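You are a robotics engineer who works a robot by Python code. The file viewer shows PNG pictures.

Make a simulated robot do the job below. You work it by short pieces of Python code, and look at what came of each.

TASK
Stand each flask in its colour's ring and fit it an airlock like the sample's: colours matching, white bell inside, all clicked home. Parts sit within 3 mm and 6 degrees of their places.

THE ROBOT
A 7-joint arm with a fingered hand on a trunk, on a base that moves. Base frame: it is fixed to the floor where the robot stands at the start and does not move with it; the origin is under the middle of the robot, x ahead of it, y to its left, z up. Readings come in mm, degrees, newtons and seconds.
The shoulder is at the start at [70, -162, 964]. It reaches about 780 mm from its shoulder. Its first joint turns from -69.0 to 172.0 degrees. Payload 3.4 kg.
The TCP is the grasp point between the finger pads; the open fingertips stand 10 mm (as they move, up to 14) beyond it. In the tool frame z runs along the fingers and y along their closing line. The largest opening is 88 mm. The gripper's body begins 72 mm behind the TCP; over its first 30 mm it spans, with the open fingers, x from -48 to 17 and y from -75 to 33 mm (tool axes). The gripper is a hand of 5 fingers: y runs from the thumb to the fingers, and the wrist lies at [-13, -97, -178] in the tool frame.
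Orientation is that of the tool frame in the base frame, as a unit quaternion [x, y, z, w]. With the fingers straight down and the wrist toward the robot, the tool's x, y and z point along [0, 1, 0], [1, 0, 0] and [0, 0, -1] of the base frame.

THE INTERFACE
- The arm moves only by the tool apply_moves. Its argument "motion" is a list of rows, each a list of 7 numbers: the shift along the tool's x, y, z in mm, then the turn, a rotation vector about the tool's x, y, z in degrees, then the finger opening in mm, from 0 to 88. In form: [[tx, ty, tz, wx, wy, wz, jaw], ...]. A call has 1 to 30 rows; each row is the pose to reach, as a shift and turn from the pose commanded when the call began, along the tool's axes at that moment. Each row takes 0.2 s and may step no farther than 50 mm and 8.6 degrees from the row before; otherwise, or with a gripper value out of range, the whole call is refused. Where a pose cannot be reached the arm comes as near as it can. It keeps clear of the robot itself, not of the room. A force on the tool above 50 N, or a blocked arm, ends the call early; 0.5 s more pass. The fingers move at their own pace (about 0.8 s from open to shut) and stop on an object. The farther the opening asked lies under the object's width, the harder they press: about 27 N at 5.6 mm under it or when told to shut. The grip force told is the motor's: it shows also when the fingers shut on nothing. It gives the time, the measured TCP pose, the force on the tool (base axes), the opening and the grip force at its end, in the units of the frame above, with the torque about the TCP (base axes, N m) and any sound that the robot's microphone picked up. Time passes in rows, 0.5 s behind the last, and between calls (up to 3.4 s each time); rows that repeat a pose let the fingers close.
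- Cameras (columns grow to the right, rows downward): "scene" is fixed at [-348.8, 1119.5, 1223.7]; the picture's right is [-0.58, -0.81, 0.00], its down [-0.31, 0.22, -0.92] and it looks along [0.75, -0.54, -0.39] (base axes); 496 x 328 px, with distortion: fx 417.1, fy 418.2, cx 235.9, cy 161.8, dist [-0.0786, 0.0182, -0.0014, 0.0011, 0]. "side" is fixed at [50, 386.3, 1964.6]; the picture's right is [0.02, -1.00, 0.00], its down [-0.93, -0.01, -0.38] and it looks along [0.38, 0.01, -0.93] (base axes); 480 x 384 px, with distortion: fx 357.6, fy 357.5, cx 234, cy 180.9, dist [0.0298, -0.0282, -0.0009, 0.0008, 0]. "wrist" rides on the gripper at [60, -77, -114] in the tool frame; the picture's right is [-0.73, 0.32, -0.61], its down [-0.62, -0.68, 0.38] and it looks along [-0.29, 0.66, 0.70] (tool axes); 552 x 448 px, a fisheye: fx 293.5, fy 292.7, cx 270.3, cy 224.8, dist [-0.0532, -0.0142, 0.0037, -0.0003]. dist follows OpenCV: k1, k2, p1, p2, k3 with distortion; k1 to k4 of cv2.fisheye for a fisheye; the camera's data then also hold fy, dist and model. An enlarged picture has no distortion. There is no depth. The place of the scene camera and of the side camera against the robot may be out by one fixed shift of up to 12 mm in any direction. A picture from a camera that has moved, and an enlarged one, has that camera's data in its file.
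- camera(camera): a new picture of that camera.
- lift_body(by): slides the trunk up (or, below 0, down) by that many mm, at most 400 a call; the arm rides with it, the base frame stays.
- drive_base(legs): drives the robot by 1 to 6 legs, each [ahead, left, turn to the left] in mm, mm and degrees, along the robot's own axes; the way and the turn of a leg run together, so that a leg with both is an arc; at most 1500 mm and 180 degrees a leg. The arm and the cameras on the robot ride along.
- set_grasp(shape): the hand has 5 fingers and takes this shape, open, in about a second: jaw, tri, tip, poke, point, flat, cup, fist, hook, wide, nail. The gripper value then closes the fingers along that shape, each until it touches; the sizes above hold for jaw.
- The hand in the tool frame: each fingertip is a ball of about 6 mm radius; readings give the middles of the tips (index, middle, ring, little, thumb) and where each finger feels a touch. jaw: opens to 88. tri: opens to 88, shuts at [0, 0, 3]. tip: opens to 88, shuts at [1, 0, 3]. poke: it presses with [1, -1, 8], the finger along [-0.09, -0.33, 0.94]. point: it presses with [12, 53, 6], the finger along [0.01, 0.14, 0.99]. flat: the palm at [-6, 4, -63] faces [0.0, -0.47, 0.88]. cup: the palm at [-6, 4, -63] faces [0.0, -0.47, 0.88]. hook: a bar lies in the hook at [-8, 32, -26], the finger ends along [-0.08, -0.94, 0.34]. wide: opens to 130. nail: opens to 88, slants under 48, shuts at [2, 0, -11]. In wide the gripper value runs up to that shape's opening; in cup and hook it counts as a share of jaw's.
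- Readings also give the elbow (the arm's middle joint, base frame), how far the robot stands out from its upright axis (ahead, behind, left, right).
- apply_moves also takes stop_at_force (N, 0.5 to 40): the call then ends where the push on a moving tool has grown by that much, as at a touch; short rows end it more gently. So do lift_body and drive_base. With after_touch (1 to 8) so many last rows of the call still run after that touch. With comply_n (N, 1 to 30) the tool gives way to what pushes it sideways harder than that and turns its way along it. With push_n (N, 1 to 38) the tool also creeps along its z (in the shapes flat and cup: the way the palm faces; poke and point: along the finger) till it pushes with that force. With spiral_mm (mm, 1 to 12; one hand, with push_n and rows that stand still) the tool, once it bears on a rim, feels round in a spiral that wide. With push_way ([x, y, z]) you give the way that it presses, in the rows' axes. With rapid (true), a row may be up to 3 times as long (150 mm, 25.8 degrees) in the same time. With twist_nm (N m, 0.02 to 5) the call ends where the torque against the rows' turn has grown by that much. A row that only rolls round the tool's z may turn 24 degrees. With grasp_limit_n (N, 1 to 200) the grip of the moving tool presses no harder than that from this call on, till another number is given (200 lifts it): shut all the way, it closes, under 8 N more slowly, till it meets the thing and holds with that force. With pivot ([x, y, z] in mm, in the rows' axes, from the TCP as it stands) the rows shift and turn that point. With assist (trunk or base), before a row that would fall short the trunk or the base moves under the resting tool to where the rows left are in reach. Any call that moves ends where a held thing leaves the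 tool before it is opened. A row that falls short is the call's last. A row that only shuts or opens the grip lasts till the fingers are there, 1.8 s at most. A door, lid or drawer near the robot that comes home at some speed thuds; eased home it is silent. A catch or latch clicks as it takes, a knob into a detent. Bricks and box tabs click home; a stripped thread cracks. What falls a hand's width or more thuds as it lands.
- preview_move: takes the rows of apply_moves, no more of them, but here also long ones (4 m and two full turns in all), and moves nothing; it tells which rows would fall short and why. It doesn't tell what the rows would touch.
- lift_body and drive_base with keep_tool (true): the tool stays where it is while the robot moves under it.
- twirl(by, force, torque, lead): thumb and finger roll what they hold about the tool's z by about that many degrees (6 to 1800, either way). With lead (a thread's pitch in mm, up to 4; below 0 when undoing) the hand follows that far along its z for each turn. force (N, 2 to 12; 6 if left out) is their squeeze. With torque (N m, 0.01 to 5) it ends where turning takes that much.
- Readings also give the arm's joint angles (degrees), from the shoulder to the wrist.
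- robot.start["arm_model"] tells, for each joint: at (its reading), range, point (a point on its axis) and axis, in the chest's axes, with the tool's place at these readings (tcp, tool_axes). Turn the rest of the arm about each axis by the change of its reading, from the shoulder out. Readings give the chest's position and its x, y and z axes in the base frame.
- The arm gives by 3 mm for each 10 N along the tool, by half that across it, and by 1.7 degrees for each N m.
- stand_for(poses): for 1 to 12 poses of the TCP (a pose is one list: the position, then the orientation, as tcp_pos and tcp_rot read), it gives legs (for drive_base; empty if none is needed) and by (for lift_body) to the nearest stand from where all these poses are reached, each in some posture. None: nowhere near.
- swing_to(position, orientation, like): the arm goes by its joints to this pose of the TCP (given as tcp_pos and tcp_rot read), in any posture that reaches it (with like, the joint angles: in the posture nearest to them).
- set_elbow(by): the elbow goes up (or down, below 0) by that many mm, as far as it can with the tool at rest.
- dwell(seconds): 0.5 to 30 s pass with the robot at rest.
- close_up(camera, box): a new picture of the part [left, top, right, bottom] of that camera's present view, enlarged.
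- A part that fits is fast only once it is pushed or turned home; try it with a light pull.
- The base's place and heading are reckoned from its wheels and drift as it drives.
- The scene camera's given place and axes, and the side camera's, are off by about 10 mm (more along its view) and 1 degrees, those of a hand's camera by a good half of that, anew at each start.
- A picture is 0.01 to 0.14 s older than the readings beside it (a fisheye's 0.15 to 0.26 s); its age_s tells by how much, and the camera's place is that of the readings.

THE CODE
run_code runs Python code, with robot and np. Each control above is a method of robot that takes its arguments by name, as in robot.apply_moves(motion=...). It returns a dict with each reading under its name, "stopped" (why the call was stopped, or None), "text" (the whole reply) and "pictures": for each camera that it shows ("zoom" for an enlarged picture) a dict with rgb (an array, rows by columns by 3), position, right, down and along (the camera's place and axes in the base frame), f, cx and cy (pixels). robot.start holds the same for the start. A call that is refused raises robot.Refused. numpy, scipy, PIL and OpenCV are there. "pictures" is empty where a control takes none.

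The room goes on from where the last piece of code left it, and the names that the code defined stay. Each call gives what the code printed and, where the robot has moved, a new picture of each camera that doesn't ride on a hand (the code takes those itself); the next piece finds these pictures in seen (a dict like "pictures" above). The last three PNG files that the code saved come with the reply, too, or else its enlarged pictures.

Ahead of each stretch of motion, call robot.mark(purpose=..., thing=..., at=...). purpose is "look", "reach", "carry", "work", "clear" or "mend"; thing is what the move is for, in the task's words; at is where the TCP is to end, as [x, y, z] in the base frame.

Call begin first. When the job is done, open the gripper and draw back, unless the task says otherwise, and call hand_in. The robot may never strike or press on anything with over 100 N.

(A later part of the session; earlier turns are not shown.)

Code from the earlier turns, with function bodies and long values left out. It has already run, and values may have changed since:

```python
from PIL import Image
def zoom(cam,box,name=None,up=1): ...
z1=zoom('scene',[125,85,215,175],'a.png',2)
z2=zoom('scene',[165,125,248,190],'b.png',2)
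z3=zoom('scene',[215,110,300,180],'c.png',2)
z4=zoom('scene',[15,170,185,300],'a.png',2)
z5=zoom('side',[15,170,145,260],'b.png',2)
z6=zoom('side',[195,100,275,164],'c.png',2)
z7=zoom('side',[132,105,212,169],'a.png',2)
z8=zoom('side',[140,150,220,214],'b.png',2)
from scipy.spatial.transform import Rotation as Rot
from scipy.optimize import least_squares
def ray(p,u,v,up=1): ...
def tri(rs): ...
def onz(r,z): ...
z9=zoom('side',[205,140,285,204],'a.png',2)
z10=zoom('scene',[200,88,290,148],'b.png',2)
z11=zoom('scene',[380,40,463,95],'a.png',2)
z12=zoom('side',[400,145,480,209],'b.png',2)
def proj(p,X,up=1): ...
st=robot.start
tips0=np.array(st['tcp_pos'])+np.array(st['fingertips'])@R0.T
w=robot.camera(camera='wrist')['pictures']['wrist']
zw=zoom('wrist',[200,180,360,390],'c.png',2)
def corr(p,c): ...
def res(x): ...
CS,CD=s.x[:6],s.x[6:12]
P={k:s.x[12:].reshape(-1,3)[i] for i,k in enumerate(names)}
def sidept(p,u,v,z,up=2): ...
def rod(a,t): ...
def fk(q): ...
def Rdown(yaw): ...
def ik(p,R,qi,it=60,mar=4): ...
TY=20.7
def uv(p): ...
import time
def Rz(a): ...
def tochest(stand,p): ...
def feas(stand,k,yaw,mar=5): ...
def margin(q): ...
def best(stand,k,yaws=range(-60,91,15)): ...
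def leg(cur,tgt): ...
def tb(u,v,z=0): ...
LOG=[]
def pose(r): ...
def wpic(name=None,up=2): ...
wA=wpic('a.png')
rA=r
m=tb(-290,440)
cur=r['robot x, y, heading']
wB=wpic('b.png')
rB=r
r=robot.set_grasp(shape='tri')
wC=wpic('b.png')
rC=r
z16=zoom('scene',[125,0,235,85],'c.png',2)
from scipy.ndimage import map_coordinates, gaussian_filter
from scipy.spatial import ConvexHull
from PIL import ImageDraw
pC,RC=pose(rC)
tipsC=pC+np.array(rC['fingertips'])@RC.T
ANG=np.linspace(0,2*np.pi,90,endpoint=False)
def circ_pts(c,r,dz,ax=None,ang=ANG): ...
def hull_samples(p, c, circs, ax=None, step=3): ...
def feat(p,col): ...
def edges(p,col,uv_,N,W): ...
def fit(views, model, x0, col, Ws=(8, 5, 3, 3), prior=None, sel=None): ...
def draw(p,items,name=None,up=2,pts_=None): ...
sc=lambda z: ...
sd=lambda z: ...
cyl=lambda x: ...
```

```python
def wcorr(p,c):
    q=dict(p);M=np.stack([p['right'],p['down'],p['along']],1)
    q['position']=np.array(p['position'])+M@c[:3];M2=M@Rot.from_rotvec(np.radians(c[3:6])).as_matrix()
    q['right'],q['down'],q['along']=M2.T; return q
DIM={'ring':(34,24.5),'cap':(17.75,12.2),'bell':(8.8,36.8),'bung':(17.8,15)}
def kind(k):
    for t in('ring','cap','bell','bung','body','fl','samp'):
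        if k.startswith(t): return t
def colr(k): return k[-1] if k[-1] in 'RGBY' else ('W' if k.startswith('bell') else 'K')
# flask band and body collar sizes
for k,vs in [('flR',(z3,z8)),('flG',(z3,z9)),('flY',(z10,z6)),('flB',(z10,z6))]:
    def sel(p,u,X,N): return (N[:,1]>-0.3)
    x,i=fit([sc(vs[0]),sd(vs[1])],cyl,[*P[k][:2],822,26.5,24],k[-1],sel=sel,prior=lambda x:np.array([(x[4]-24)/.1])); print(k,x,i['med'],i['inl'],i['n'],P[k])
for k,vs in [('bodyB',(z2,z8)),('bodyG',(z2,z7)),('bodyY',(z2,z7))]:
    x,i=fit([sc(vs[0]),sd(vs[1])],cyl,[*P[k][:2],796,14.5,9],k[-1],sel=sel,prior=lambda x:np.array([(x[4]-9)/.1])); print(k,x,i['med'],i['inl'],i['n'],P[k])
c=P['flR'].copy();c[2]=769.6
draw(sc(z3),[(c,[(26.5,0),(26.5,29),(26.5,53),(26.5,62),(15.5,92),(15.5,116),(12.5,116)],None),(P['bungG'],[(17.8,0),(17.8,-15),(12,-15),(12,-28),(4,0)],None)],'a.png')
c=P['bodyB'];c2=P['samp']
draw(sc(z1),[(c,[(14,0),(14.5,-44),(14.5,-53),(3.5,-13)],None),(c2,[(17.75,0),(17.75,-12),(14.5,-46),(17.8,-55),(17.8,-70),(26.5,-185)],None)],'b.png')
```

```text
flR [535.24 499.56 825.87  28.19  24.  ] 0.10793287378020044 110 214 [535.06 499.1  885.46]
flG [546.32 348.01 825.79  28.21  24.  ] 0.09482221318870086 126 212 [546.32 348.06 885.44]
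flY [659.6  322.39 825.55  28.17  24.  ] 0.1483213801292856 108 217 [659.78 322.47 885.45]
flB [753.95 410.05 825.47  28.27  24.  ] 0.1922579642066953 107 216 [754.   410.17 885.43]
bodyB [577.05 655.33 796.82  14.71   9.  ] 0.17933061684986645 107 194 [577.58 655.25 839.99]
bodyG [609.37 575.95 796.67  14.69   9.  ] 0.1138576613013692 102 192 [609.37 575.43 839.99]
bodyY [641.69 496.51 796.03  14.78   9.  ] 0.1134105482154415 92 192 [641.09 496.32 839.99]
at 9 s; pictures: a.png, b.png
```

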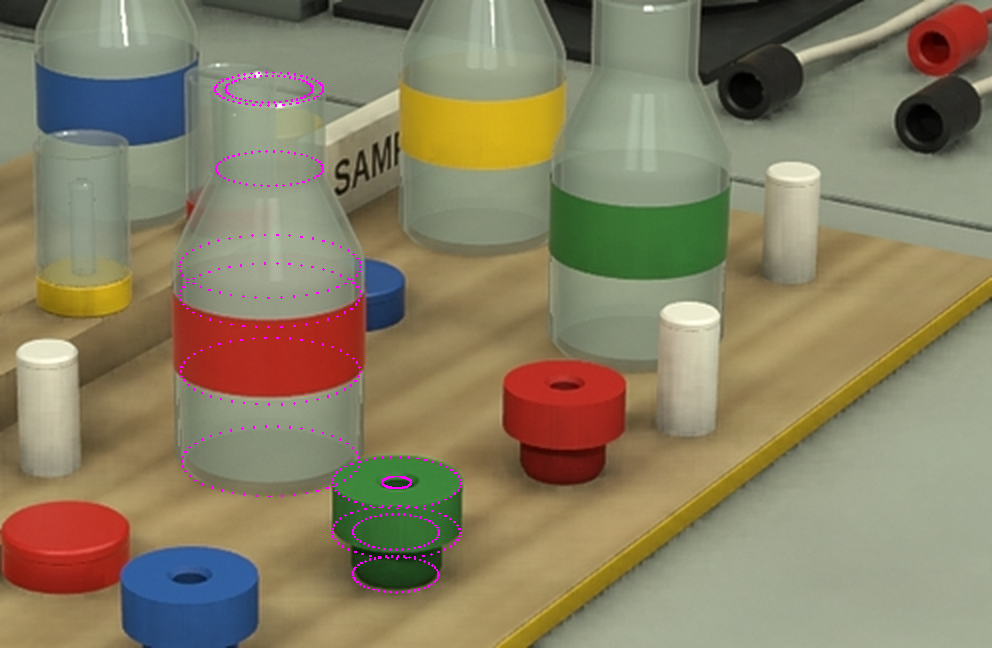

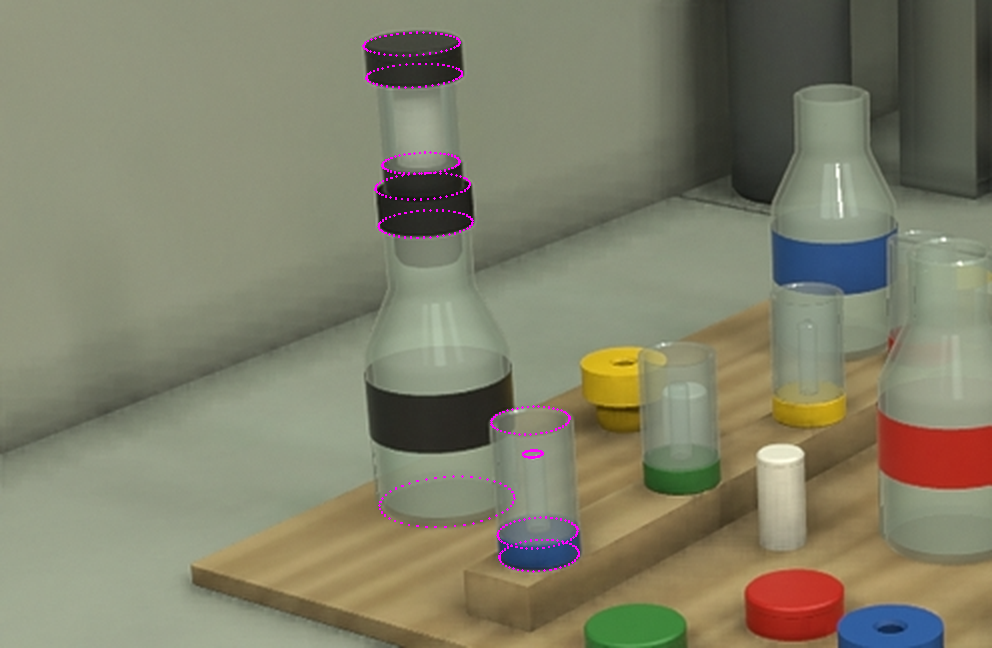

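```python
_hs=hull_samples
def hull_samples(p,c,circs,ax=None,step=3):
    band=getattr(circs,'band',False)
    A,B,T,N=_hs(p,c,circs,ax,step)
    if not band: return A,B,T,N
    Xs=np.vstack([circ_pts(c,r,dz,ax) for r,dz in circs]);n=len(ANG)
    a=np.array([0,0,1.]) if ax is None else ax[:,2]
    def facing(X):
        rad=X-c;rad=rad-np.outer(rad@a,a);rad/=np.linalg.norm(rad,axis=1)[:,None];v=p['position']-X;v=v-np.outer(v@a,a);v/=np.linalg.norm(v,axis=1)[:,None];return (rad*v).sum(1)
    keep=facing(Xs[A]*(1-T)+Xs[B]*T)>-0.1
    A,B,T,N=A[keep],B[keep],T[keep],N[keep]
    u=proj(p,Xs[:n]);uc=u.mean(0);f=facing(Xs[:n]);A2=[];B2=[];N2=[]
    for i in range(n):
        j=(i+1)%n
        if f[i]>0.35:
            d=u[j]-u[i];nn=np.array([d[1],-d[0]])/np.linalg.norm(d)
            if nn@(u[i]-uc)>0: nn=-nn
            A2.append(i);B2.append(j);N2.append(nn)
    if not A2: return A,B,T,N
    return np.r_[A,A2],np.r_[B,B2],np.vstack([T,np.full((len(A2),1),.5)]),np.vstack([N,N2])
class Band(list): band=True
# reference point: top centre of each part
CIRC={'ring':[(34,0),(34,-24.5)],'cap':[(17.1,0),(17.75,-0.8),(17.75,-12.2)],'bell':[(8.2,0),(8.8,-0.8),(8.8,-36.8)],'bung':[(17.8,0),(17.8,-15)],
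      'fl':Band([(28.2,-60),(28.2,-84)]),'body':Band([(14.7,-43.5),(14.7,-52.5)]),'samp':[(17.1,0),(17.75,-0.8),(17.75,-12.2)]}
REFDZ={'ring':-10,'cap':-5,'bell':-18,'bung':-7,'fl':-72,'body':-48,'samp':-5}
def cam_of(p): return p['cam']
def cor(p): return wcorr(p,CW) if p['cam']=='wrist' else corr(p,CS if p['cam']=='scene' else CD)
OBS=[]
def measure(p,k,X=None,q=None,Ws=None,add=True,free_z=False,verbose=True):
    q=q or cor(p); X=P[k] if X is None else X; kd=kind(k)
    mmpx=np.dot(X-q['position'],q['along'])/q['f']
    if Ws is None: Ws=(max(4,min(16,3/mmpx)),max(3,min(8,1.5/mmpx)),3,3)
    d=X+[0,0,REFDZ[kd]]-q['position'];dist=np.linalg.norm(d);d/=dist
    x,i=fit([q],lambda x:(x,CIRC[kd],None),X,colr(k),Ws=Ws,prior=lambda x:np.array([(x-X)@d/3]))
    u=proj(q,x+[0,0,REFDZ[kd]])[0]
    good=i['inl']>0.45*i['n']
    if verbose: print(f"{p['cam']:5s} {k:6s} d={x-X} med={i['med']:.2f} inl={i['inl']}/{i['n']} mm/px={mmpx:.2f}",'' if good else 'BAD')
    if add and good: OBS.append(dict(p={a:b for a,b in p.items() if a!='rgb' and not a.startswith('_')},k=k,u=u,sig=max(0.25,0.12/mmpx)))
    return x,i
for z in (z1,z2,z3,z4,z10,z11,z16): z['cam']='scene'
for z in (z5,z6,z7,z8,z9,z12): z['cam']='side'
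for k in P:
    if kind(k) in('cap','bung'): P[k][2]={'cap':781.9,'bung':797.6}[kind(k)]
    if kind(k)=='bell': P[k][2]=806.3
for z,ks in [(z1,['samp','bodyB','bodyG','bodyY']),(z2,['capG','capR','bungB','bungG','bell1','flR']),(z3,['bungR','bell3','bell4','flG']),(z10,['flY','flB']),(z4,['ringR','ringY','ringG','ringB']),
  (z5,['ringR','ringY','ringG','ringB']),(z6,['flB','flY','capY','capB','bodyR']),(z7,['samp','bungY','bodyB','bodyG','bodyY','bell2']),(z8,['capG','capR','bungB','bungG','bell1','flR']),(z9,['bungR','bell3','bell4','flG'])]:
    for k in ks: measure(z,k)
# coarse wrist alignment
wC['cam']='wrist';wC['view']='C';wA['cam']='wrist';wA['view']='A'
man={'ringR':(208,289),'ringY':(245,375),'ringG':(295,477),'ringB':(357,584),'capG':(430,778),'capR':(432,853),'bungB':(342,858),'bungY':(654,850),'samp':(770,748)}
s=least_squares(lambda c:np.concatenate([proj(wcorr(wC,c),P[k],2)[0]-u for k,u in man.items()]),np.zeros(6));print(s.x,s.fun.std());cTmp=s.x
def shot(cam,X,rad,q=None,view=None):
    if q is None: q=cor(base_pic[cam])
    pts_=np.vstack([X+rad*np.array(v) for v in [(1,0,0),(-1,0,0),(0,1,0),(0,-1,0),(0,0,1),(0,0,-1),(.7,.7,0),(-.7,.7,0),(.7,-.7,0),(-.7,-.7,0)]])
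    u=proj(q,pts_);H,W=q['rgb'].shape[:2];c=(u.min(0)+u.max(0))/2;h=np.maximum((u.max(0)-u.min(0))/2,[W/12,H/12])
    b=[max(0,c[0]-h[0]),max(0,c[1]-h[1]),min(W,c[0]+h[0]),min(H,c[1]+h[1])]
    z=robot.close_up(camera=cam,box=[int(round(v)) for v in b])['pictures']['zoom'];z['cam']=cam;z['view']=view;return z
for k in man:
    z=shot('wrist',P[k]+[0,0,REFDZ[kind(k)]],60,q=wcorr(wC,cTmp),view='C'); measure(z,k,q=wcorr(z,cTmp))
```

```text
scene samp   d=[-17.8    7.97   5.37] med=0.17 inl=102/102 mm/px=0.75 
scene bodyB  d=[-0.1  -0.17  0.55] med=0.21 inl=87/87 mm/px=0.72 
scene bodyG  d=[0.49 0.17 0.44] med=0.14 inl=87/87 mm/px=0.76 
scene bodyY  d=[0.17 0.62 0.37] med=0.37 inl=87/89 mm/px=0.81 
scene capG   d=[-4.36  2.6   2.35] med=0.19 inl=103/104 mm/px=0.51 
scene capR   d=[-9.63  6.24  5.24] med=0.13 inl=95/104 mm/px=0.52 
scene bungB  d=[ 1.58 -0.88 -0.4 ] med=0.19 inl=89/108 mm/px=0.49 
scene bungG  d=[ 0.67 -0.54 -0.18] med=0.18 inl=86/106 mm/px=0.52 
scene bell1  d=[-7.91  4.82  3.56] med=0.13 inl=127/132 mm/px=0.55 
scene flR    d=[ 5.54 -3.34 -2.51] med=0.17 inl=98/107 mm/px=0.53 
scene bungR  d=[-0.17  0.37  0.22] med=0.13 inl=85/104 mm/px=0.59 
scene bell3  d=[-7.41  6.08  3.82] med=0.09 inl=117/128 mm/px=0.60 
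scene bell4  d=[-0.75  0.15  0.27] med=0.20 inl=97/124 mm/px=0.67 
scene flG    d=[10.29 -9.04 -4.87] med=0.11 inl=98/103 mm/px=0.62 
scene flY    d=[ 4.39 -3.64 -1.95] med=0.17 inl=97/105 mm/px=0.58 
scene flB    d=[13.55 -8.65 -5.44] med=0.07 inl=78/105 mm/px=0.59 
scene ringR  d=[ 1.48 -0.24 -0.88] med=0.16 inl=104/108 mm/px=0.70 
scene ringY  d=[-13.1    2.42   8.29] med=0.30 inl=93/108 mm/px=0.78 
scene ringG  d=[ 0.3  -0.23  0.54] med=0.31 inl=72/106 mm/px=0.85 
scene ringB  d=[ 7.02 -2.16 -3.54] med=0.12 inl=88/104 mm/px=0.93 
side  ringR  d=[-0.26  1.42 -0.45] med=0.11 inl=99/98 mm/px=0.89 
side  ringY  d=[-4.49 -7.36 18.83] med=0.32 inl=84/98 mm/px=0.91 
side  ringG  d=[0.63 0.89 0.61] med=0.15 inl=95/98 mm/px=0.92 
side  ringB  d=[-0.67 -0.07  3.45] med=0.11 inl=93/96 mm/px=0.93 
side  flB    d=[-0.54 -0.09  0.37] med=0.26 inl=93/93 mm/px=0.60 
side  flY    d=[-0.17 -0.21 -0.07] med=0.18 inl=79/93 mm/px=0.58 
side  capY   d=[-21.98   1.8   39.33] med=0.14 inl=90/96 mm/px=0.64 
side  capB   d=[-3.44 -0.08  8.86] med=0.08 inl=91/94 mm/px=0.62 
side  bodyR  d=[-0.61  0.41  0.24] med=0.08 inl=77/85 mm/px=0.60 
side  samp   d=[-9.95 -3.85 16.51] med=0.07 inl=96/96 mm/px=0.55 
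side  bungY  d=[-24.83  -5.58  45.01] med=0.38 inl=82/98 mm/px=0.63 
side  bodyB  d=[-0.6  -0.02  0.55] med=0.13 inl=82/85 mm/px=0.58 
side  bodyG  d=[-0.11  0.44  0.46] med=0.13 inl=78/85 mm/px=0.59 
side  bodyY  d=[0.11 0.11 0.45] med=0.08 inl=71/85 mm/px=0.59 
side  bell2  d=[-0.31  0.22  0.47] med=0.14 inl=80/108 mm/px=0.61 
side  capG   d=[-2.99 -1.22  7.74] med=0.10 inl=89/94 mm/px=0.60 
side  capR   d=[-5.29 -2.16 14.43] med=0.07 inl=91/94 mm/px=0.60 
side  bungB  d=[0.74 0.16 0.15] med=0.12 inl=94/96 mm/px=0.58 
side  bungG  d=[ 1.08 -0.03 -1.36] med=0.14 inl=95/94 mm/px=0.58 
side  bell1  d=[-3.7  -0.47  7.43] med=0.11 inl=99/106 mm/px=0.60 
side  flR    d=[0.11 0.42 0.2 ] med=0.21 inl=81/91 mm/px=0.56 
side  bungR  d=[ 0.78  0.08 -0.08] med=0.11 inl=95/94 mm/px=0.59 
side  bell3  d=[-1.9   0.1   4.01] med=0.15 inl=104/104 mm/px=0.58 
side  bell4  d=[-2.73  0.42  5.69] med=0.08 inl=106/106 mm/px=0.60 
side  flG    d=[-0.29  0.01  0.53] med=0.26 inl=90/89 mm/px=0.56 
[ -8.98 -20.77 -13.59   0.59  -0.67  -0.94] 0.6935123495342771
wrist ringR  d=[ 0.8  -0.02  3.01] med=0.13 inl=151/158 mm/px=0.41 
wrist ringY  d=[ 1.04 -1.47  5.43] med=0.36 inl=158/197 mm/px=0.33 
wrist ringG  d=[ 1.3  -0.59  4.26] med=0.22 inl=184/209 mm/px=0.29 
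wrist ringB  d=[ 0.47 -0.49  4.99] med=0.21 inl=199/204 mm/px=0.27 
wrist capG   d=[-2.8   0.36 10.12] med=0.09 inl=95/100 mm/px=0.30 
wrist capR   d=[-2.93  1.46 10.71] med=0.09 inl=97/102 mm/px=0.29 
wrist bungB  d=[-0.11  0.08  7.4 ] med=0.22 inl=101/101 mm/px=0.30 
wrist bungY  d=[-5.1   1.38  9.87] med=0.15 inl=89/111 mm/px=0.36 
wrist samp   d=[-8.35  0.55  9.68] med=0.29 inl=113/113 mm/px=0.33
at 9 s; pictures: 040_zoom.png, 041_zoom.png, 042_zoom.png
```

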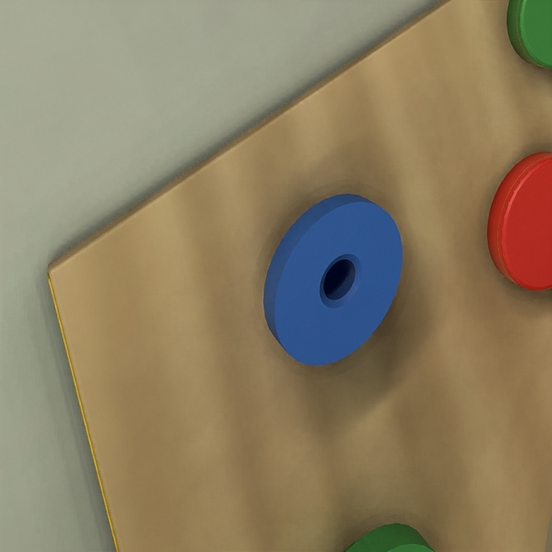

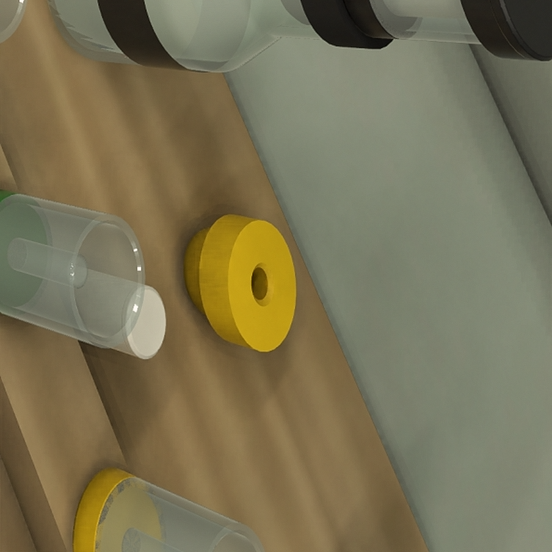

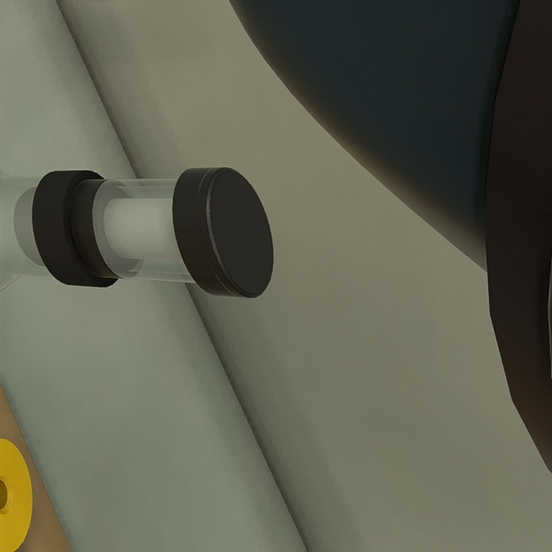

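```python
for k in ('boardFL','rackc1','rackc2','rackc3'): P.pop(k,None)
manA={'ringR':(258,98),'ringY':(286,140),'ringG':(317,193),'ringB':(355,258),'capG':(397,414),'capR':(393,484),'bungB':(309,453),'bungG':(334,566),'bungR':(383,685),'capY':(668,749)}
s=least_squares(lambda c:np.concatenate([proj(wcorr(wA,c),P[k],2)[0]-u for k,u in manA.items()]),np.zeros(6));print(s.x,s.fun.std());cA=s.x
for k in list(manA)+['flR','flG','flY','bell3','bell4']: measure(wA,k,q=wcorr(wA,cA),Ws=(3,2.5,2.5),verbose=False)
zf=zoom('wrist',[200,190,330,390],'a.png',2);zf['cam']='wrist';print(proj(zf,tipsC[[0,1,4]],2))
```

```text
[ -3.62 -15.44 -15.11   0.82  -0.92  -1.04] 0.7895405795977338
[[646.43 108.72]
 [725.46 182.77]
 [374.26 936.12]]
at 9 s; pictures: a.png
```

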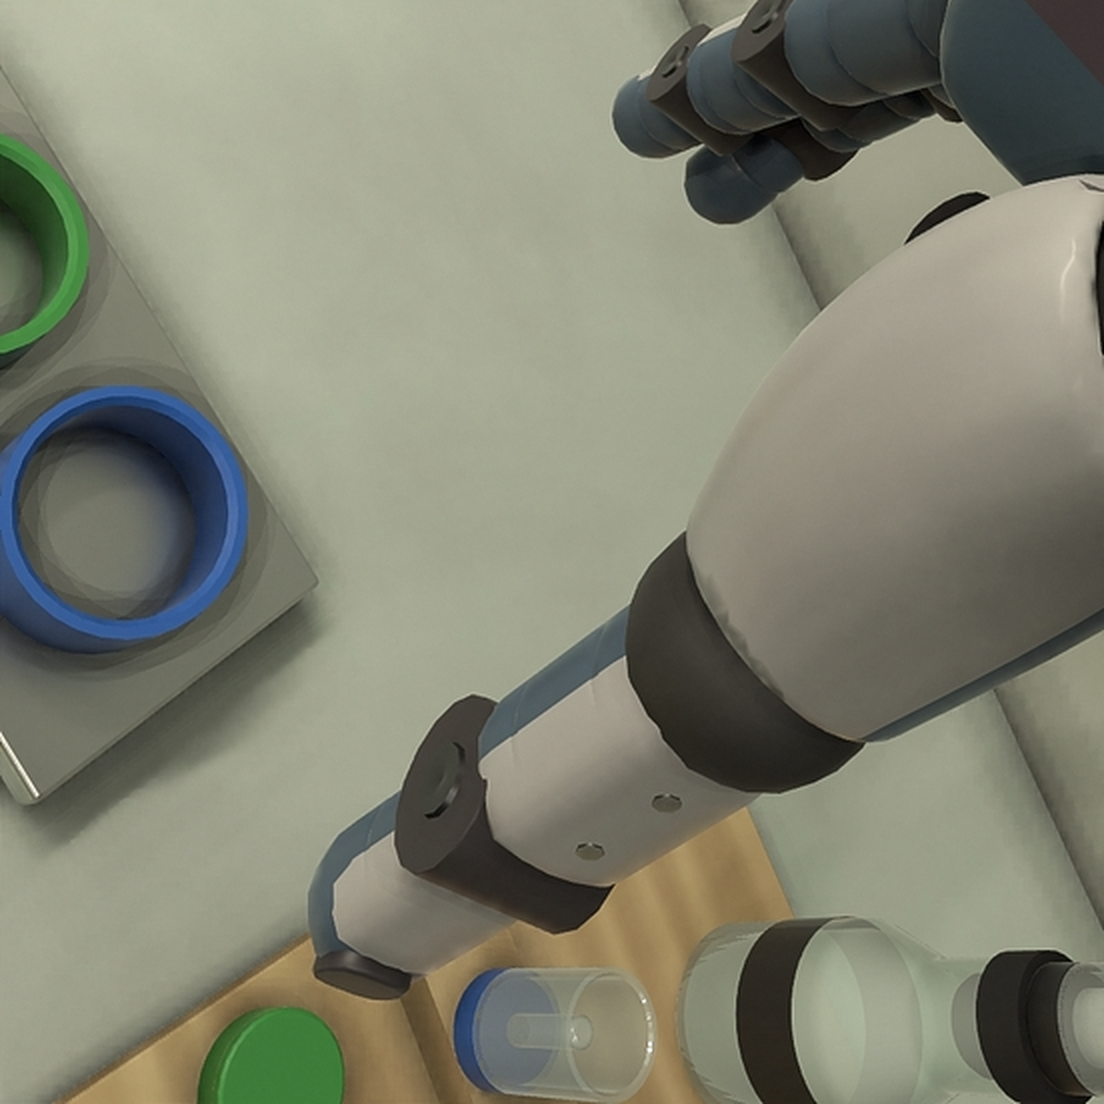

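```python
for w_,r_ in ((robot.start['pictures']['wrist'],robot.start),(w,robot.start),(zw,robot.start),(wA,rA),(wB,rB),(wC,rC),(zf,rC)):
    p_,R_=pose(r_); M=np.stack([w_['right'],w_['down'],w_['along']],1)
    print(R_.T@(w_['position']-p_), np.degrees(Rot.from_matrix(R_.T@M).as_rotvec()), w_['age_s'])
print(rC['tcp_rot'],rC['tcp_pos'],rC['fingertips'],[float(a) for a in wC['right']])
print(proj(wC,tipsC[[0,1,4]],2)); 
for u in [(655,116),(727,183),(372,912)]:
    o,d=ray(zf,*u,2); print(proj(wC,o+d*150,2))
for u in [(567,168),(635,232),(292,905)]:
    o,d=ray(zw,*u,2); print(proj(w,o+d*150,2))
print({a:b for a,b in zf.items() if a!='rgb'})
```

```text
[  61.74  -77.53 -112.53] [-39.42  45.41 136.08] 0.214
[  61.74  -77.53 -112.53] [-39.42  45.41 136.08] 0.214
[  61.74  -77.53 -112.53] [-39.42  45.41 136.08] 0.214
[  59.71  -75.33 -113.34] [-39.19  45.6  136.06] 0.197
[  60.98  -75.51 -113.61] [-39.38  45.54 136.23] 0.21
[  60.66  -77.2  -115.19] [-39.35  45.65 136.08] 0.207
[  60.66  -77.2  -115.19] [-39.35  45.65 136.08] 0.207
[0.281, 0.96, 0.01, -0.003] [432.2, 723.2, 1049.6] [[7.8, 48.8, 1.6], [-7.7, 49.7, 2.9], [-21.1, -6.1, -43.0], [-30.8, -6.4, -46.8], [0.1, -49.8, 0.3]] [0.7854, -0.1323, 0.6046]
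[[567.57 423.93]
 [600.57 454.89]
 [462.44 737.1 ]]
[[571.16 427.04]]
[[601.2  455.05]]
[[461.15 729.68]]
[[572.72 431.  ]]
[[602.89 459.46]]
[[458.89 728.86]]
{'position': array([ 339.5,  688.5, 1164.1]), 'right': array([ 0.79, -0.13,  0.6 ]), 'down': array([ 0.16, -0.9 , -0.4 ]), 'along': array([ 0.6 ,  0.41, -0.69]), 'f': 698.8, 'cx': 291.4, 'cy': 85.4, 'age_s': 0.207, 'cam': 'wrist'}
at 9 s; pictures: none, as the robot has not moved
```

```python
CAMT=np.array([60,-77,-114.]);CAMR=Rot.from_rotvec(np.radians([-39.33,45.55,136.1])).as_matrix()
def toolcam(p):
    q=dict(p);q['position']=CAMT.copy();q['right'],q['down'],q['along']=CAMR.T;return q
strip=lambda p:{a:b for a,b in p.items() if a!='rgb' and not a.startswith('_')}
TIPW=[(strip(toolcam(zf)),np.array(rC['fingertips'][i]),np.array(u)) for i,u in((0,(655,116)),(1,(727,183)),(4,(372,912)))]+[(strip(toolcam(zw)),np.array(st['fingertips'][i]),np.array(u)) for i,u in((0,(567,168)),(1,(635,232)),(2,(717,279)))]
TIPF=[(strip(z16),tipsC[0],(216,588)),(strip(z16),tipsC[4],(593,580))]
CW=np.zeros(6);VC={}
ZOFF={'cap':12.2,'bell':36.8,'bung':28,'fl':116}
def vcorr(p,v):
    return corr(p,v)
def BA(verbose=True):
    global CS,CD,CW,VC,ZB
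    ks=sorted({o['k'] for o in OBS});views=sorted({o['p']['view'] for o in OBS if o['p']['cam']=='wrist'})
    x0=np.r_[CS,CD,CW,np.concatenate([VC.get(v,np.zeros(6)) for v in views]),np.concatenate([P[k] for k in ks])]
    nv=len(views);grp={}
    for i,k in enumerate(ks): grp.setdefault(kind(k)+('*' if '@' in k else ''),[]).append(i)
    def rs(x):
        cs,cd,cw=x[:6],x[6:12],x[12:18];vc=x[18:18+6*nv].reshape(-1,6);X=x[18+6*nv:].reshape(-1,3);r=[]
        for o in OBS:
            p=o['p']
            q=wcorr(corr(p,vc[views.index(p['view'])]),cw) if p['cam']=='wrist' else corr(p,cs if p['cam']=='scene' else cd)
            r.append((proj(q,X[ks.index(o['k'])]+[0,0,REFDZ[kind(o['k'])]])[0]-o['u'])/o['sig'])
        for g in grp.values():
            if len(g)>1: r.append((X[g,2]-X[g,2].mean())/0.1)
        for p,t,u in TIPW: r.append((proj(wcorr(p,cw),t,2)[0]-u)/p['f']/2*160/0.8)
        for p,t,u in TIPF: r.append((proj(corr(p,cs),t,2)[0]-u)/p['f']/2*900/1.5)
        for c in(cs,cd): r.append(np.r_[c[:3]/15,c[3:]/1.2])
        r.append(np.r_[cw[:3]/3.5,cw[3:]/0.5])
        for v,c in zip(views,vc): r.append(c/([10,10,.7,.1,.1,1] if v=='A' else [.6,.6,.6,.08,.08,.08]))
        return np.concatenate(r)
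    s=least_squares(rs,x0,loss='soft_l1',f_scale=2,max_nfev=40);x=s.x
    CS,CD,CW=x[:6],x[6:12],x[12:18];VC={v:x[18+6*i:24+6*i] for i,v in enumerate(views)}
    for i,k in enumerate(ks): P[k]=x[18+6*nv:].reshape(-1,3)[i].copy()
    sg=np.sqrt(np.diag(np.linalg.pinv(s.jac.T@s.jac)))
    if verbose:
        print('cost',s.cost,'n',len(s.fun));print('CS',CS,'\nCD',CD,'\nCW',CW,sg[12:18])
        for v in views: print(v,VC[v])
        e=np.abs(s.fun[:2*len(OBS)]).reshape(-1,2).max(1)
        print('worst',[(OBS[i]['p']['cam'],OBS[i]['p'].get('view'),OBS[i]['k'],round(e[i],1)) for i in np.argsort(-e)[:6]])
        print('sigma part0',ks[0],sg[18+6*nv:21+6*nv])
    return s
s=BA()
for k,v in P.items(): print(k,v,uv(v).round(0))
```

```text
cost 231.35528677302653 n 208
CS [15.38 -9.38 -1.    0.45  0.49 -0.07] 
CD [-2.64 -9.35 11.49 -0.9   0.57  0.11] 
CW [-2.27 -7.23 -9.36 -0.6   0.23  0.69] [0.97 1.58 2.56 0.35 0.24 0.39]
A [-5.11  2.64  1.93  0.24  0.03  2.6 ]
C [-8.72  9.08  0.26  0.08  0.09  2.42]
worst [('scene', None, 'ringY', np.float64(3.7)), ('wrist', 'A', 'flY', np.float64(2.9)), ('wrist', 'A', 'ringG', np.float64(2.7)), ('side', None, 'ringY', np.float64(2.1)), ('wrist', 'A', 'ringY', np.float64(1.7)), ('scene', None, 'bodyY', np.float64(1.6))]
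sigma part0 bell1 [7.97 6.49 4.42]
bungB [432.42 597.38 797.34] [187. 406. 797.]
bungG [450.42 515.83 797.24] [175. 323. 797.]
bungR [480.   431.99 797.24] [173. 234. 797.]
bungY [719.3  539.08 797.24] [434. 250. 797.]
capG [514.18 650.88 781.74] [282. 427. 782.]
capR [507.29 588.88 781.71] [254. 372. 782.]
bell1 [571.88 553.45 806.17] [302. 316. 806.]
bodyB [577.42 654.27 840.26] [342. 408. 840.]
bodyG [609.61 575.04 840.25] [345. 322. 840.]
bodyY [641.55 495.88 840.19] [346. 237. 840.]
flR [535.86 498.73 885.07] [249. 277. 885.]
flB [753.86 409.71 885.01] [421. 117. 885.]
samp [683.54 640.32 954.86] [437. 357. 955.]
ringR [ 317.51 1009.68  802.19] [225. 832. 802.]
ringY [365.79 937.62 802.19] [245. 748. 802.]
ringG [413.98 865.74 802.16] [264. 664. 802.]
ringB [462.22 794.05 802.13] [284. 579. 802.]
flY [659.89 321.92 885.06] [302.  68. 885.]
flG [546.74 347.49 885.07] [205. 132. 885.]
bell3 [484.88 379.46 806.19] [159. 184. 806.]
bell4 [565.28 264.56 806.18] [193.  48. 806.]
bodyR [673.82 416.58 840.23] [349. 152. 840.]
capB [622.46 405.52 781.72] [297. 159. 782.]
capY [770.79 331.54 781.71] [409.  38. 782.]
bell2 [653.19 547.82 806.18] [376. 282. 806.]
at 9 s; pictures: none, as the robot has not moved
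```

```python
def planar(p,g):
    q=dict(p);Rm=Rz(g[2]);c0=np.array([500,600,0.])
    q['position']=Rm@(p['position']-c0)+c0+[g[0],g[1],0]
    for k in('right','down','along'): q[k]=Rm@p[k]
    return q
G=np.zeros(3)
def cor(p):
    if p['cam']=='wrist': return wcorr(corr(p,VC.get(p.get('view'),np.zeros(6))),CW)
    return planar(corr(p,CS if p['cam']=='scene' else CD),G)
def gn(rs,x,nrob,it=12,c=2.5):
    for k in range(it):
        r=rs(x);J=np.empty((len(r),len(x)))
        for j in range(len(x)):
            xx=x.copy();xx[j]+=1e-3;J[:,j]=(rs(xx)-r)/1e-3
        w=np.ones(len(r))
        if k>1: w[:nrob]=1/(1+(r[:nrob]/c)**2)
        H=J.T@(J*w[:,None])+1e-6*np.eye(len(x));dx=-np.linalg.solve(H,J.T@(w*r));x=x+dx
        if k>2 and abs(dx).max()<0.02: break
    return x,rs(x),np.linalg.inv(H)
XTRA=[]
def BA(verbose=True):
    global CS,CD,CW,VC,G
    ks=sorted({o['k'] for o in OBS});views=sorted({o['p']['view'] for o in OBS if o['p']['cam']=='wrist'})
    x0=np.r_[CS,CD,CW,G,np.concatenate([VC.get(v,np.zeros(6)) for v in views]),np.concatenate([P[k] for k in ks])]
    nv=len(views);grp={}
    for i,k in enumerate(ks): grp.setdefault(kind(k)+('*' if '@' in k else ''),[]).append(i)
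    ki=np.array([ks.index(o['k']) for o in OBS]);dz=np.array([[0,0,REFDZ[kind(o['k'])]] for o in OBS])
    gk=[(o['p']['cam'],o['p'].get('view') if o['p']['cam']=='wrist' else None) for o in OBS]
    D=[];SG=[]
    for o in OBS:
        p=o['p'];d=ray(p,*o['u'])[1];M=np.stack([p['right'],p['down'],p['along']],1);dc=np.linalg.solve(M,d);dc/=np.linalg.norm(dc);D.append(dc)
        SG.append(o['sig']/p['f']*(dc[2] if 'dist' not in p else 1))
    D=np.array(D);SG=np.array(SG);E1=np.cross(D,[0,1,0]);E1/=np.linalg.norm(E1,axis=1)[:,None];E2=np.cross(D,E1)
    grs={g:np.array([i for i,h in enumerate(gk) if h==g]) for g in set(gk)}
    def rs(x):
        cs,cd,cw,g_=x[:6],x[6:12],x[12:18],x[18:21];vc=x[21:21+6*nv].reshape(-1,6);X=x[21+6*nv:].reshape(-1,3);r0=np.zeros((len(OBS),2));r=[]
        for g,idx in grs.items():
            p=OBS[idx[0]]['p']
            q=wcorr(corr(p,vc[views.index(g[1])]),cw) if g[0]=='wrist' else planar(corr(p,cs if g[0]=='scene' else cd),g_)
            c=(X[ki[idx]]+dz[idx]-q['position'])@np.stack([q['right'],q['down'],q['along']],1);c/=np.linalg.norm(c,axis=1)[:,None]
            r0[idx,0]=(c*E1[idx]).sum(1)/SG[idx];r0[idx,1]=(c*E2[idx]).sum(1)/SG[idx]
        r.append(r0.ravel())
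        for g in grp.values():
            if len(g)>1: r.append((X[g,2]-X[g,2].mean())/0.1)
        for p,t,u in TIPW: r.append((proj(wcorr(p,cw),t,2)[0]-u)/p['f']/2*160/0.8)
        for p,t,u in TIPF: r.append((proj(planar(corr(p,cs),g_),t,2)[0]-u)/p['f']/2*900/1.5)
        for p,c,i,u in((z11,cs,0,(224,447)),(z11,cs,4,(527,499)),(z12,cd,0,(215,272)),(z12,cd,4,(305,618))): r.append((proj(corr(strip(p),c),tips0[i],2)[0]-u)/p['f']/2*1400/2.5)
        for c in(cs,cd): r.append(np.r_[c[:3]/10,c[3:]/0.8])
        r.append(np.r_[cw[:3]/3.5,cw[3:]/0.5]);r.append(g_/[20,20,2])
        for v,c in zip(views,vc): r.append(c/([10,10,.7,.1,.1,1] if v=='A' else [.6,.6,.6,.08,.08,.08]))
        for f in XTRA: r.append(f(dict(zip(ks,X)),cw))
        return np.concatenate(r)
    x,r,C=gn(rs,x0,2*len(OBS))
    CS,CD,CW,G=x[:6],x[6:12],x[12:18],x[18:21];VC={v:x[21+6*i:27+6*i] for i,v in enumerate(views)}
    for i,k in enumerate(ks): P[k]=x[21+6*nv:].reshape(-1,3)[i].copy()
    sg=np.sqrt(np.diag(C))
    if verbose:
        print('chi2',(r**2).sum().round(1),'n',len(r),'par',len(x));print('CS',CS,'\nCD',CD,'\nCW',CW,sg[12:18],'\nG',G)
        for v in views: print(v,VC[v])
        e=np.abs(r[:2*len(OBS)]).reshape(-1,2).max(1)
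        print('worst',[(OBS[i]['p']['cam'],OBS[i]['p'].get('view'),OBS[i]['k'],float(e[i].round(1))) for i in np.argsort(-e)[:6]])
        print('sigma',ks[0],sg[21+6*nv:24+6*nv])
BA()
for k,v in P.items(): print(k,v,uv(v).round(0))
```

```text
chi2 109.1 n 219 par 108
CS [ 19.4  -15.93  -5.91   0.41   0.4   -0.09] 
CD [ -5.9  -11.11   3.46  -0.98   0.3    0.04] 
CW [ 0.76 -0.71 -6.48  0.21 -0.19 -0.22] [0.53 0.77 0.93 0.21 0.16 0.23] 
G [ 11.23 -13.29  -1.1 ]
A [-2.47 -5.16  1.19  0.09 -0.1   0.13]
C [-0.22 -0.45 -0.48 -0.06  0.05 -0.01]
worst [('scene', None, 'ringY', 3.7), ('wrist', 'A', 'flY', 2.7), ('wrist', 'A', 'ringY', 2.7), ('wrist', 'A', 'ringG', 2.4), ('side', None, 'ringY', 1.6), ('wrist', 'A', 'capG', 1.4)]
sigma bell1 [1.76 1.37 1.56]
bungB [444.5  580.63 795.94] [192. 386. 796.]
bungG [460.81 499.05 795.88] [178. 304. 796.]
bungR [488.65 414.98 795.9 ] [175. 215. 796.]
bungY [729.62 516.66 795.92] [436. 225. 796.]
capG [527.06 632.19 780.39] [287. 405. 780.]
capR [518.98 570.58 780.37] [258. 350. 780.]
bell1 [582.66 534.02 804.91] [305. 294. 805.]
bodyB [590.16 634.31 838.96] [347. 385. 839.]
bodyG [620.73 554.77 838.96] [348. 300. 839.]
bodyY [651.09 475.29 838.91] [348. 214. 839.]
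flR [545.51 480.35 883.77] [251. 257. 884.]
flB [761.45 387.16 883.76] [420.  93. 884.]
samp [695.11 618.62 953.1 ] [440. 333. 953.]
ringR [338.33 993.01 800.24] [238. 809. 800.]
ringY [384.95 920.51 800.27] [256. 725. 800.]
ringG [431.5  848.07 800.29] [274. 641. 800.]
ringB [478.17 775.81 800.25] [293. 557. 800.]
flY [665.91 301.65 883.8 ] [301.  47. 884.]
flG [553.44 329.51 883.79] [205. 113. 884.]
bell3 [492.46 362.58 804.93] [160. 165. 805.]
bell4 [570.45 246.43 804.95] [192.  29. 805.]
bodyR [681.79 395.67 838.94] [349. 129. 839.]
capB [630.39 385.66 780.38] [297. 138. 780.]
capY [777.19 308.88 780.37] [407.  14. 780.]
bell2 [663.75 526.83 804.93] [378. 258. 805.]
at 9 s; pictures: none, as the robot has not moved
```

```python
CMD={'p':np.array([430.5,723.5,1050.3]),'R':Rdown(57.3),'jaw':88.}
LAST={'r':rC}
def yawof(R): return float(np.degrees(np.arctan2(R[1,1],R[0,1])))
def brief(r):
    p,R=pose(r);e=p-CMD['p'];er=np.degrees(Rot.from_matrix(R@CMD['R'].T).as_rotvec())
    print(f"t={r['clock']} tcp={p} err={e} rot_err={er} F={r['contact_force']} M={r['moment']} gap={r['finger_gap']} grip={r['gripper_force']} q={r['joint angles']} stopped={r['stopped']}")
    known=('clock','tcp_pos','tcp_rot','contact_force','moment','finger_gap','gripper_force','shape','fingertips','joint angles','elbow','trunk travel','robot x','stands out','chest ')
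    for l in r['text'].split('\n'):
        if not l.startswith(known): print('   >',l)
def torows(poses):
    rows=[]
    for p,R,j in poses:
        rows.append([*map(float,CMD['R'].T@(p-CMD['p'])),*map(float,np.degrees(Rot.from_matrix(CMD['R'].T@R).as_rotvec())),float(np.clip(j,0,88))])
    return rows
def send(poses,quiet=False,**kw):
    rows=torows(poses); r=robot.apply_moves(motion=rows,**kw)
    CMD['p'],CMD['R'],CMD['jaw']=np.array(poses[-1][0],float),poses[-1][1],poses[-1][2]
    LAST['r']=r;LOG.append(r['text'])
    if not quiet: brief(r)
    return r
def path(wps,v=40,a=13,rad=45,vend=0):
    # wps: list of (pos,R or None,jaw or None); rounded corners, eased speed
    W=[(CMD['p'],CMD['R'],CMD['jaw'])]
    for p,R,j in wps: W.append((np.array(p,float),W[-1][1] if R is None else R,W[-1][2] if j is None else j))
    Y=np.array([np.r_[p,np.degrees(Rot.from_matrix(R@W[0][1].T).as_rotvec()),j] for p,R,j in W])
    dense=[Y[0]]
    for i in range(1,len(Y)-1):
        l0=np.linalg.norm(Y[i,:3]-Y[i-1,:3]);l1=np.linalg.norm(Y[i+1,:3]-Y[i,:3]);rr=rad[i-1] if hasattr(rad,'__len__') else rad
        A=Y[i]+(Y[i-1]-Y[i])*min(.5 if i>1 else .9,rr/max(l0,1e-6));B=Y[i]+(Y[i+1]-Y[i])*min(.5 if i<len(Y)-2 else .9,rr/max(l1,1e-6))
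        for t in np.linspace(0,1,15): dense.append((1-t)**2*A+2*t*(1-t)*Y[i]+t*t*B)
    dense.append(Y[-1]);dense=np.array(dense);d=np.diff(dense,axis=0)
    s=np.r_[0,np.cumsum(np.maximum(np.linalg.norm(d[:,:3],axis=1),np.linalg.norm(d[:,3:6],axis=1)*v/7.5)+1e-9)];L=s[-1]
    ta=v/a
    if L<v*ta: ta=np.sqrt(L/a);T=2*ta;vm=a*ta
    else: vm=v;T=L/v+ta
    n=max(1,int(np.ceil(T)));tt=np.arange(1,n+1)*T/n
    ss=np.where(tt<ta,.5*a*tt**2,np.where(tt>T-ta,L-.5*a*(T-tt)**2,.5*a*ta**2+vm*(tt-ta)))
    Z=np.stack([np.interp(ss,s,dense[:,k]) for k in range(7)],1)
    return [(z[:3],Rot.from_rotvec(np.radians(z[3:6])).as_matrix()@W[0][1],z[6]) for z in Z]
def preview(poses):
    t=robot.preview_move(motion=torows(poses))['text'];print('preview',len(poses),'rows:',t);return t
def Rt(y): return Rdown(TY+y)
up_=lambda p,z:np.array([p[0],p[1],z],float)
ps=path([(up_(P['flR'],985),Rt(35),56),(up_(P['flR'],915),None,56)],rad=70)
preview(ps)
```

```text
preview 12 rows: every row is in reach
fingertips at the last pose, as now bent (base frame): [[567.0, 526.0, 910.0], [579.0, 519.0, 909.0], [559.0, 464.0, 953.0], [566.0, 458.0, 957.0], [517.0, 440.0, 910.0]]
at 9 s; pictures: scene, side
```

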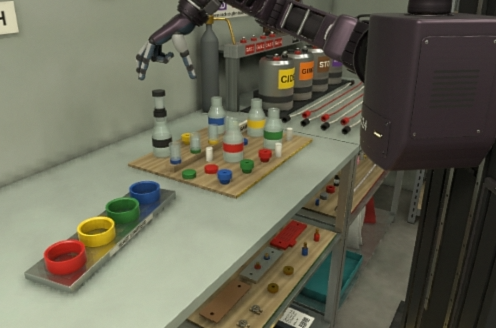

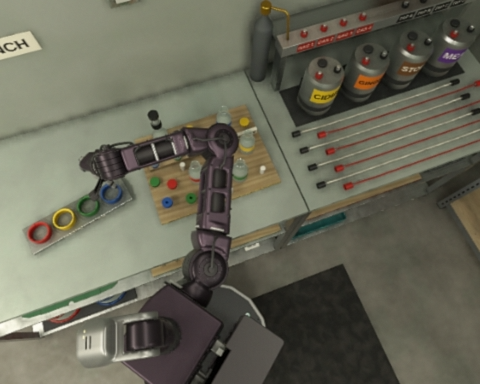

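```python
for row in ([0,0,0,0,0,0,88],[0,0,0,0,0,0,88],[1000,0,0,0,0,0,88],[0,1000,0,0,0,0,88],[0.3,0,0,0,0,0,88]):
    t=robot.preview_move(motion=[row]);print(t.keys());print(t['text'])
print(tipsC)
```

```text
dict_keys(['stopped', 'text', 'every row is in reach', 'fingertips at the last pose, as now bent (base frame)', 'pictures'])
every row is in reach
fingertips at the last pose, as now bent (base frame): [[450.0, 768.0, 1049.0], [463.0, 761.0, 1048.0], [444.0, 706.0, 1092.0], [452.0, 699.0, 1096.0], [403.0, 681.0, 1049.0]]
dict_keys(['stopped', 'text', 'every row is in reach', 'fingertips at the last pose, as now bent (base frame)', 'pictures'])
every row is in reach
fingertips at the last pose, as now bent (base frame): [[450.0, 768.0, 1049.0], [463.0, 761.0, 1048.0], [444.0, 706.0, 1092.0], [452.0, 699.0, 1096.0], [403.0, 681.0, 1049.0]]
dict_keys(['stopped', 'text', 'would fall short', 'fingertips at the last pose, as now bent (base frame)', 'pictures'])
would fall short: row 1 (row 1: the arm would meet the robot's body; short by 548.0 mm and 0.0 degrees; no clear posture reaches the last pose from here; it does with the base 0.0 mm ahead and 600.0 to the left; with assist the robot looks for a place from which the rows are in reach)
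fingertips at the last pose, as now bent (base frame): [[-390.0, 1309.0, 1056.0], [-378.0, 1302.0, 1054.0], [-397.0, 1247.0, 1099.0], [-389.0, 1241.0, 1102.0], [-438.0, 1222.0, 1055.0]]
dict_keys(['stopped', 'text', 'would fall short', 'fingertips at the last pose, as now bent (base frame)', 'pictures'])
would fall short: row 1 (row 1: the arm is stretched; short by 759.0 mm and 0.0 degrees; no clear posture reaches the last pose from here; with assist the robot looks for a place from which the rows are in reach)
fingertips at the last pose, as now bent (base frame): [[992.0, 1608.0, 1065.0], [1004.0, 1602.0, 1063.0], [985.0, 1546.0, 1108.0], [993.0, 1540.0, 1111.0], [944.0, 1521.0, 1064.0]]
dict_keys(['stopped', 'text', 'every row is in reach', 'fingertips at the last pose, as now bent (base frame)', 'pictures'])
every row is in reach
fingertips at the last pose, as now bent (base frame): [[450.0, 768.0, 1049.0], [463.0, 761.0, 1048.0], [444.0, 706.0, 1092.0], [452.0, 699.0, 1096.0], [403.0, 681.0, 1049.0]]
[[ 451.94  768.53 1048.94]
 [ 465.48  760.96 1047.48]
 [ 446.69  705.79 1092.24]
 [ 454.69  700.23 1095.93]
 [ 405.26  681.33 1048.43]]
at 9 s; pictures: scene, side
```

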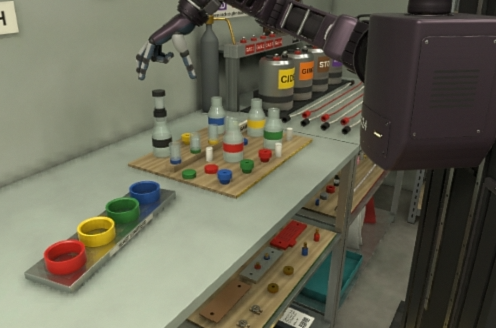

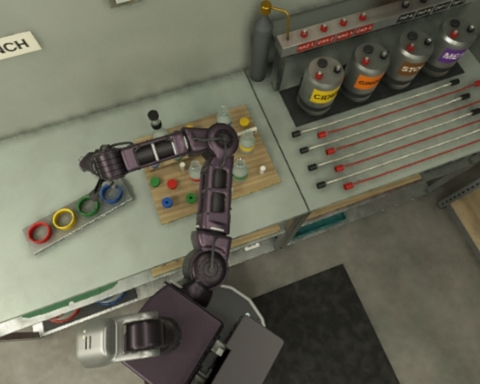

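```python
FK_='fingertips at the last pose, as now bent (base frame)'
def sync(verbose=True):
    rows=[[0,0,0,0,0,0],[0,0,0,0,0,180],[700,0,0,0,0,0],[0,700,0,0,0,0]]
    T=[np.array(robot.preview_move(motion=[r_+[float(CMD['jaw'])]])[FK_],float) for r_ in rows]
    t0=np.array(LAST['r']['fingertips'],float)
    def rs(x):
        R=Rot.from_rotvec(x[3:6]).as_matrix()@CMD['R'];t=x[6:].reshape(5,3)
        return np.concatenate([((x[:3]+(np.array(r_[:3])+t@Rot.from_rotvec(np.radians(r_[3:])).as_matrix().T)@R.T)-Tk).ravel()/.3 for r_,Tk in zip(rows,T)]+[(t-t0).ravel()/.5])
    s=least_squares(rs,np.r_[CMD['p'],0,0,0,t0.ravel()])
    if verbose: print('sync: dp',s.x[:3]-CMD['p'],'dR',np.degrees(s.x[3:6]),'rms',s.fun.std().round(2))
    CMD['p']=s.x[:3].copy();CMD['R']=Rot.from_rotvec(s.x[3:6]).as_matrix()@CMD['R']
t=time.time();sync();print(time.time()-t)
robot.mark(purpose='reach',thing='red flask',at=up_(P['flR'],872).tolist())
ps=path([(up_(P['flR'],985),Rt(35),56),(up_(P['flR'],915),None,56)],rad=70)
r=send(ps);sync()
base_pic={}
nview=[0]
def look(name=None,items=None):
    nview[0]+=1;v='v%d'%nview[0]
    w=robot.camera(camera='wrist')['pictures']['wrist'];w['cam']='wrist';w['view']=v;base_pic['wrist']=w
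    M=np.stack([w['right'],w['down'],w['along']],1);Rc=M@CAMR.T;pc=w['position']-Rc@CAMT
    print(v,'tcp by camera',pc,'minus cmd',pc-CMD['p'],np.degrees(Rot.from_matrix(Rc@CMD['R'].T).as_rotvec()))
    if name: draw(cor(w),[(P[k],CIRC[kind(k)]+([(16,0)] if kind(k)=='fl' else []),None) for k in (items or P)],name)
    return w
w=look('a.png'); print(r['chest axes'],r['chest position'],r['elbow'],r['fingertips'])
```

```text
sync: dp [-0.74 -0.66 -0.4 ] dR [ 0.94 -0.15 -0.08] rms 0.82
3.8734376430511475
t=11.3 tcp=[547.4 476.7 916.6] err=[ 1.89 -3.65  1.6 ] rot_err=[-0.08  0.14 -0.14] F=[0.6, 0.4, 0.2] M=[-0.04, -0.01, -0.01] gap=55.8 grip=0.0 q=[104.3, 117.0, -99.0, 122.1, 80.7, -59.0, 7.6] stopped=None
   > joints allow a turn about the tool's z of: [50.0, -60.0]
sync: dp [ 0.2  -0.11  0.05] dR [ 0.06 -0.05  0.01] rms 0.67
v1 tcp by camera [547.44 477.05 914.47] minus cmd [ 1.73 -3.19 -0.57] [-0.13  0.22 -0.08]
[[0.5447, 0.8384, -0.0202], [-0.8381, 0.5451, 0.023], [0.0303, 0.0044, 0.9995]] [4.7, 452.6, 1113.5] [326.9, 168.1, 1076.1] [[7.2, 33.7, 3.9], [-7.9, 33.8, 2.8], [-20.9, -6.2, -45.7], [-29.6, -7.0, -50.8], [-0.8, -34.0, 2.0]]
at 11 s; pictures: scene, side, a.png
```

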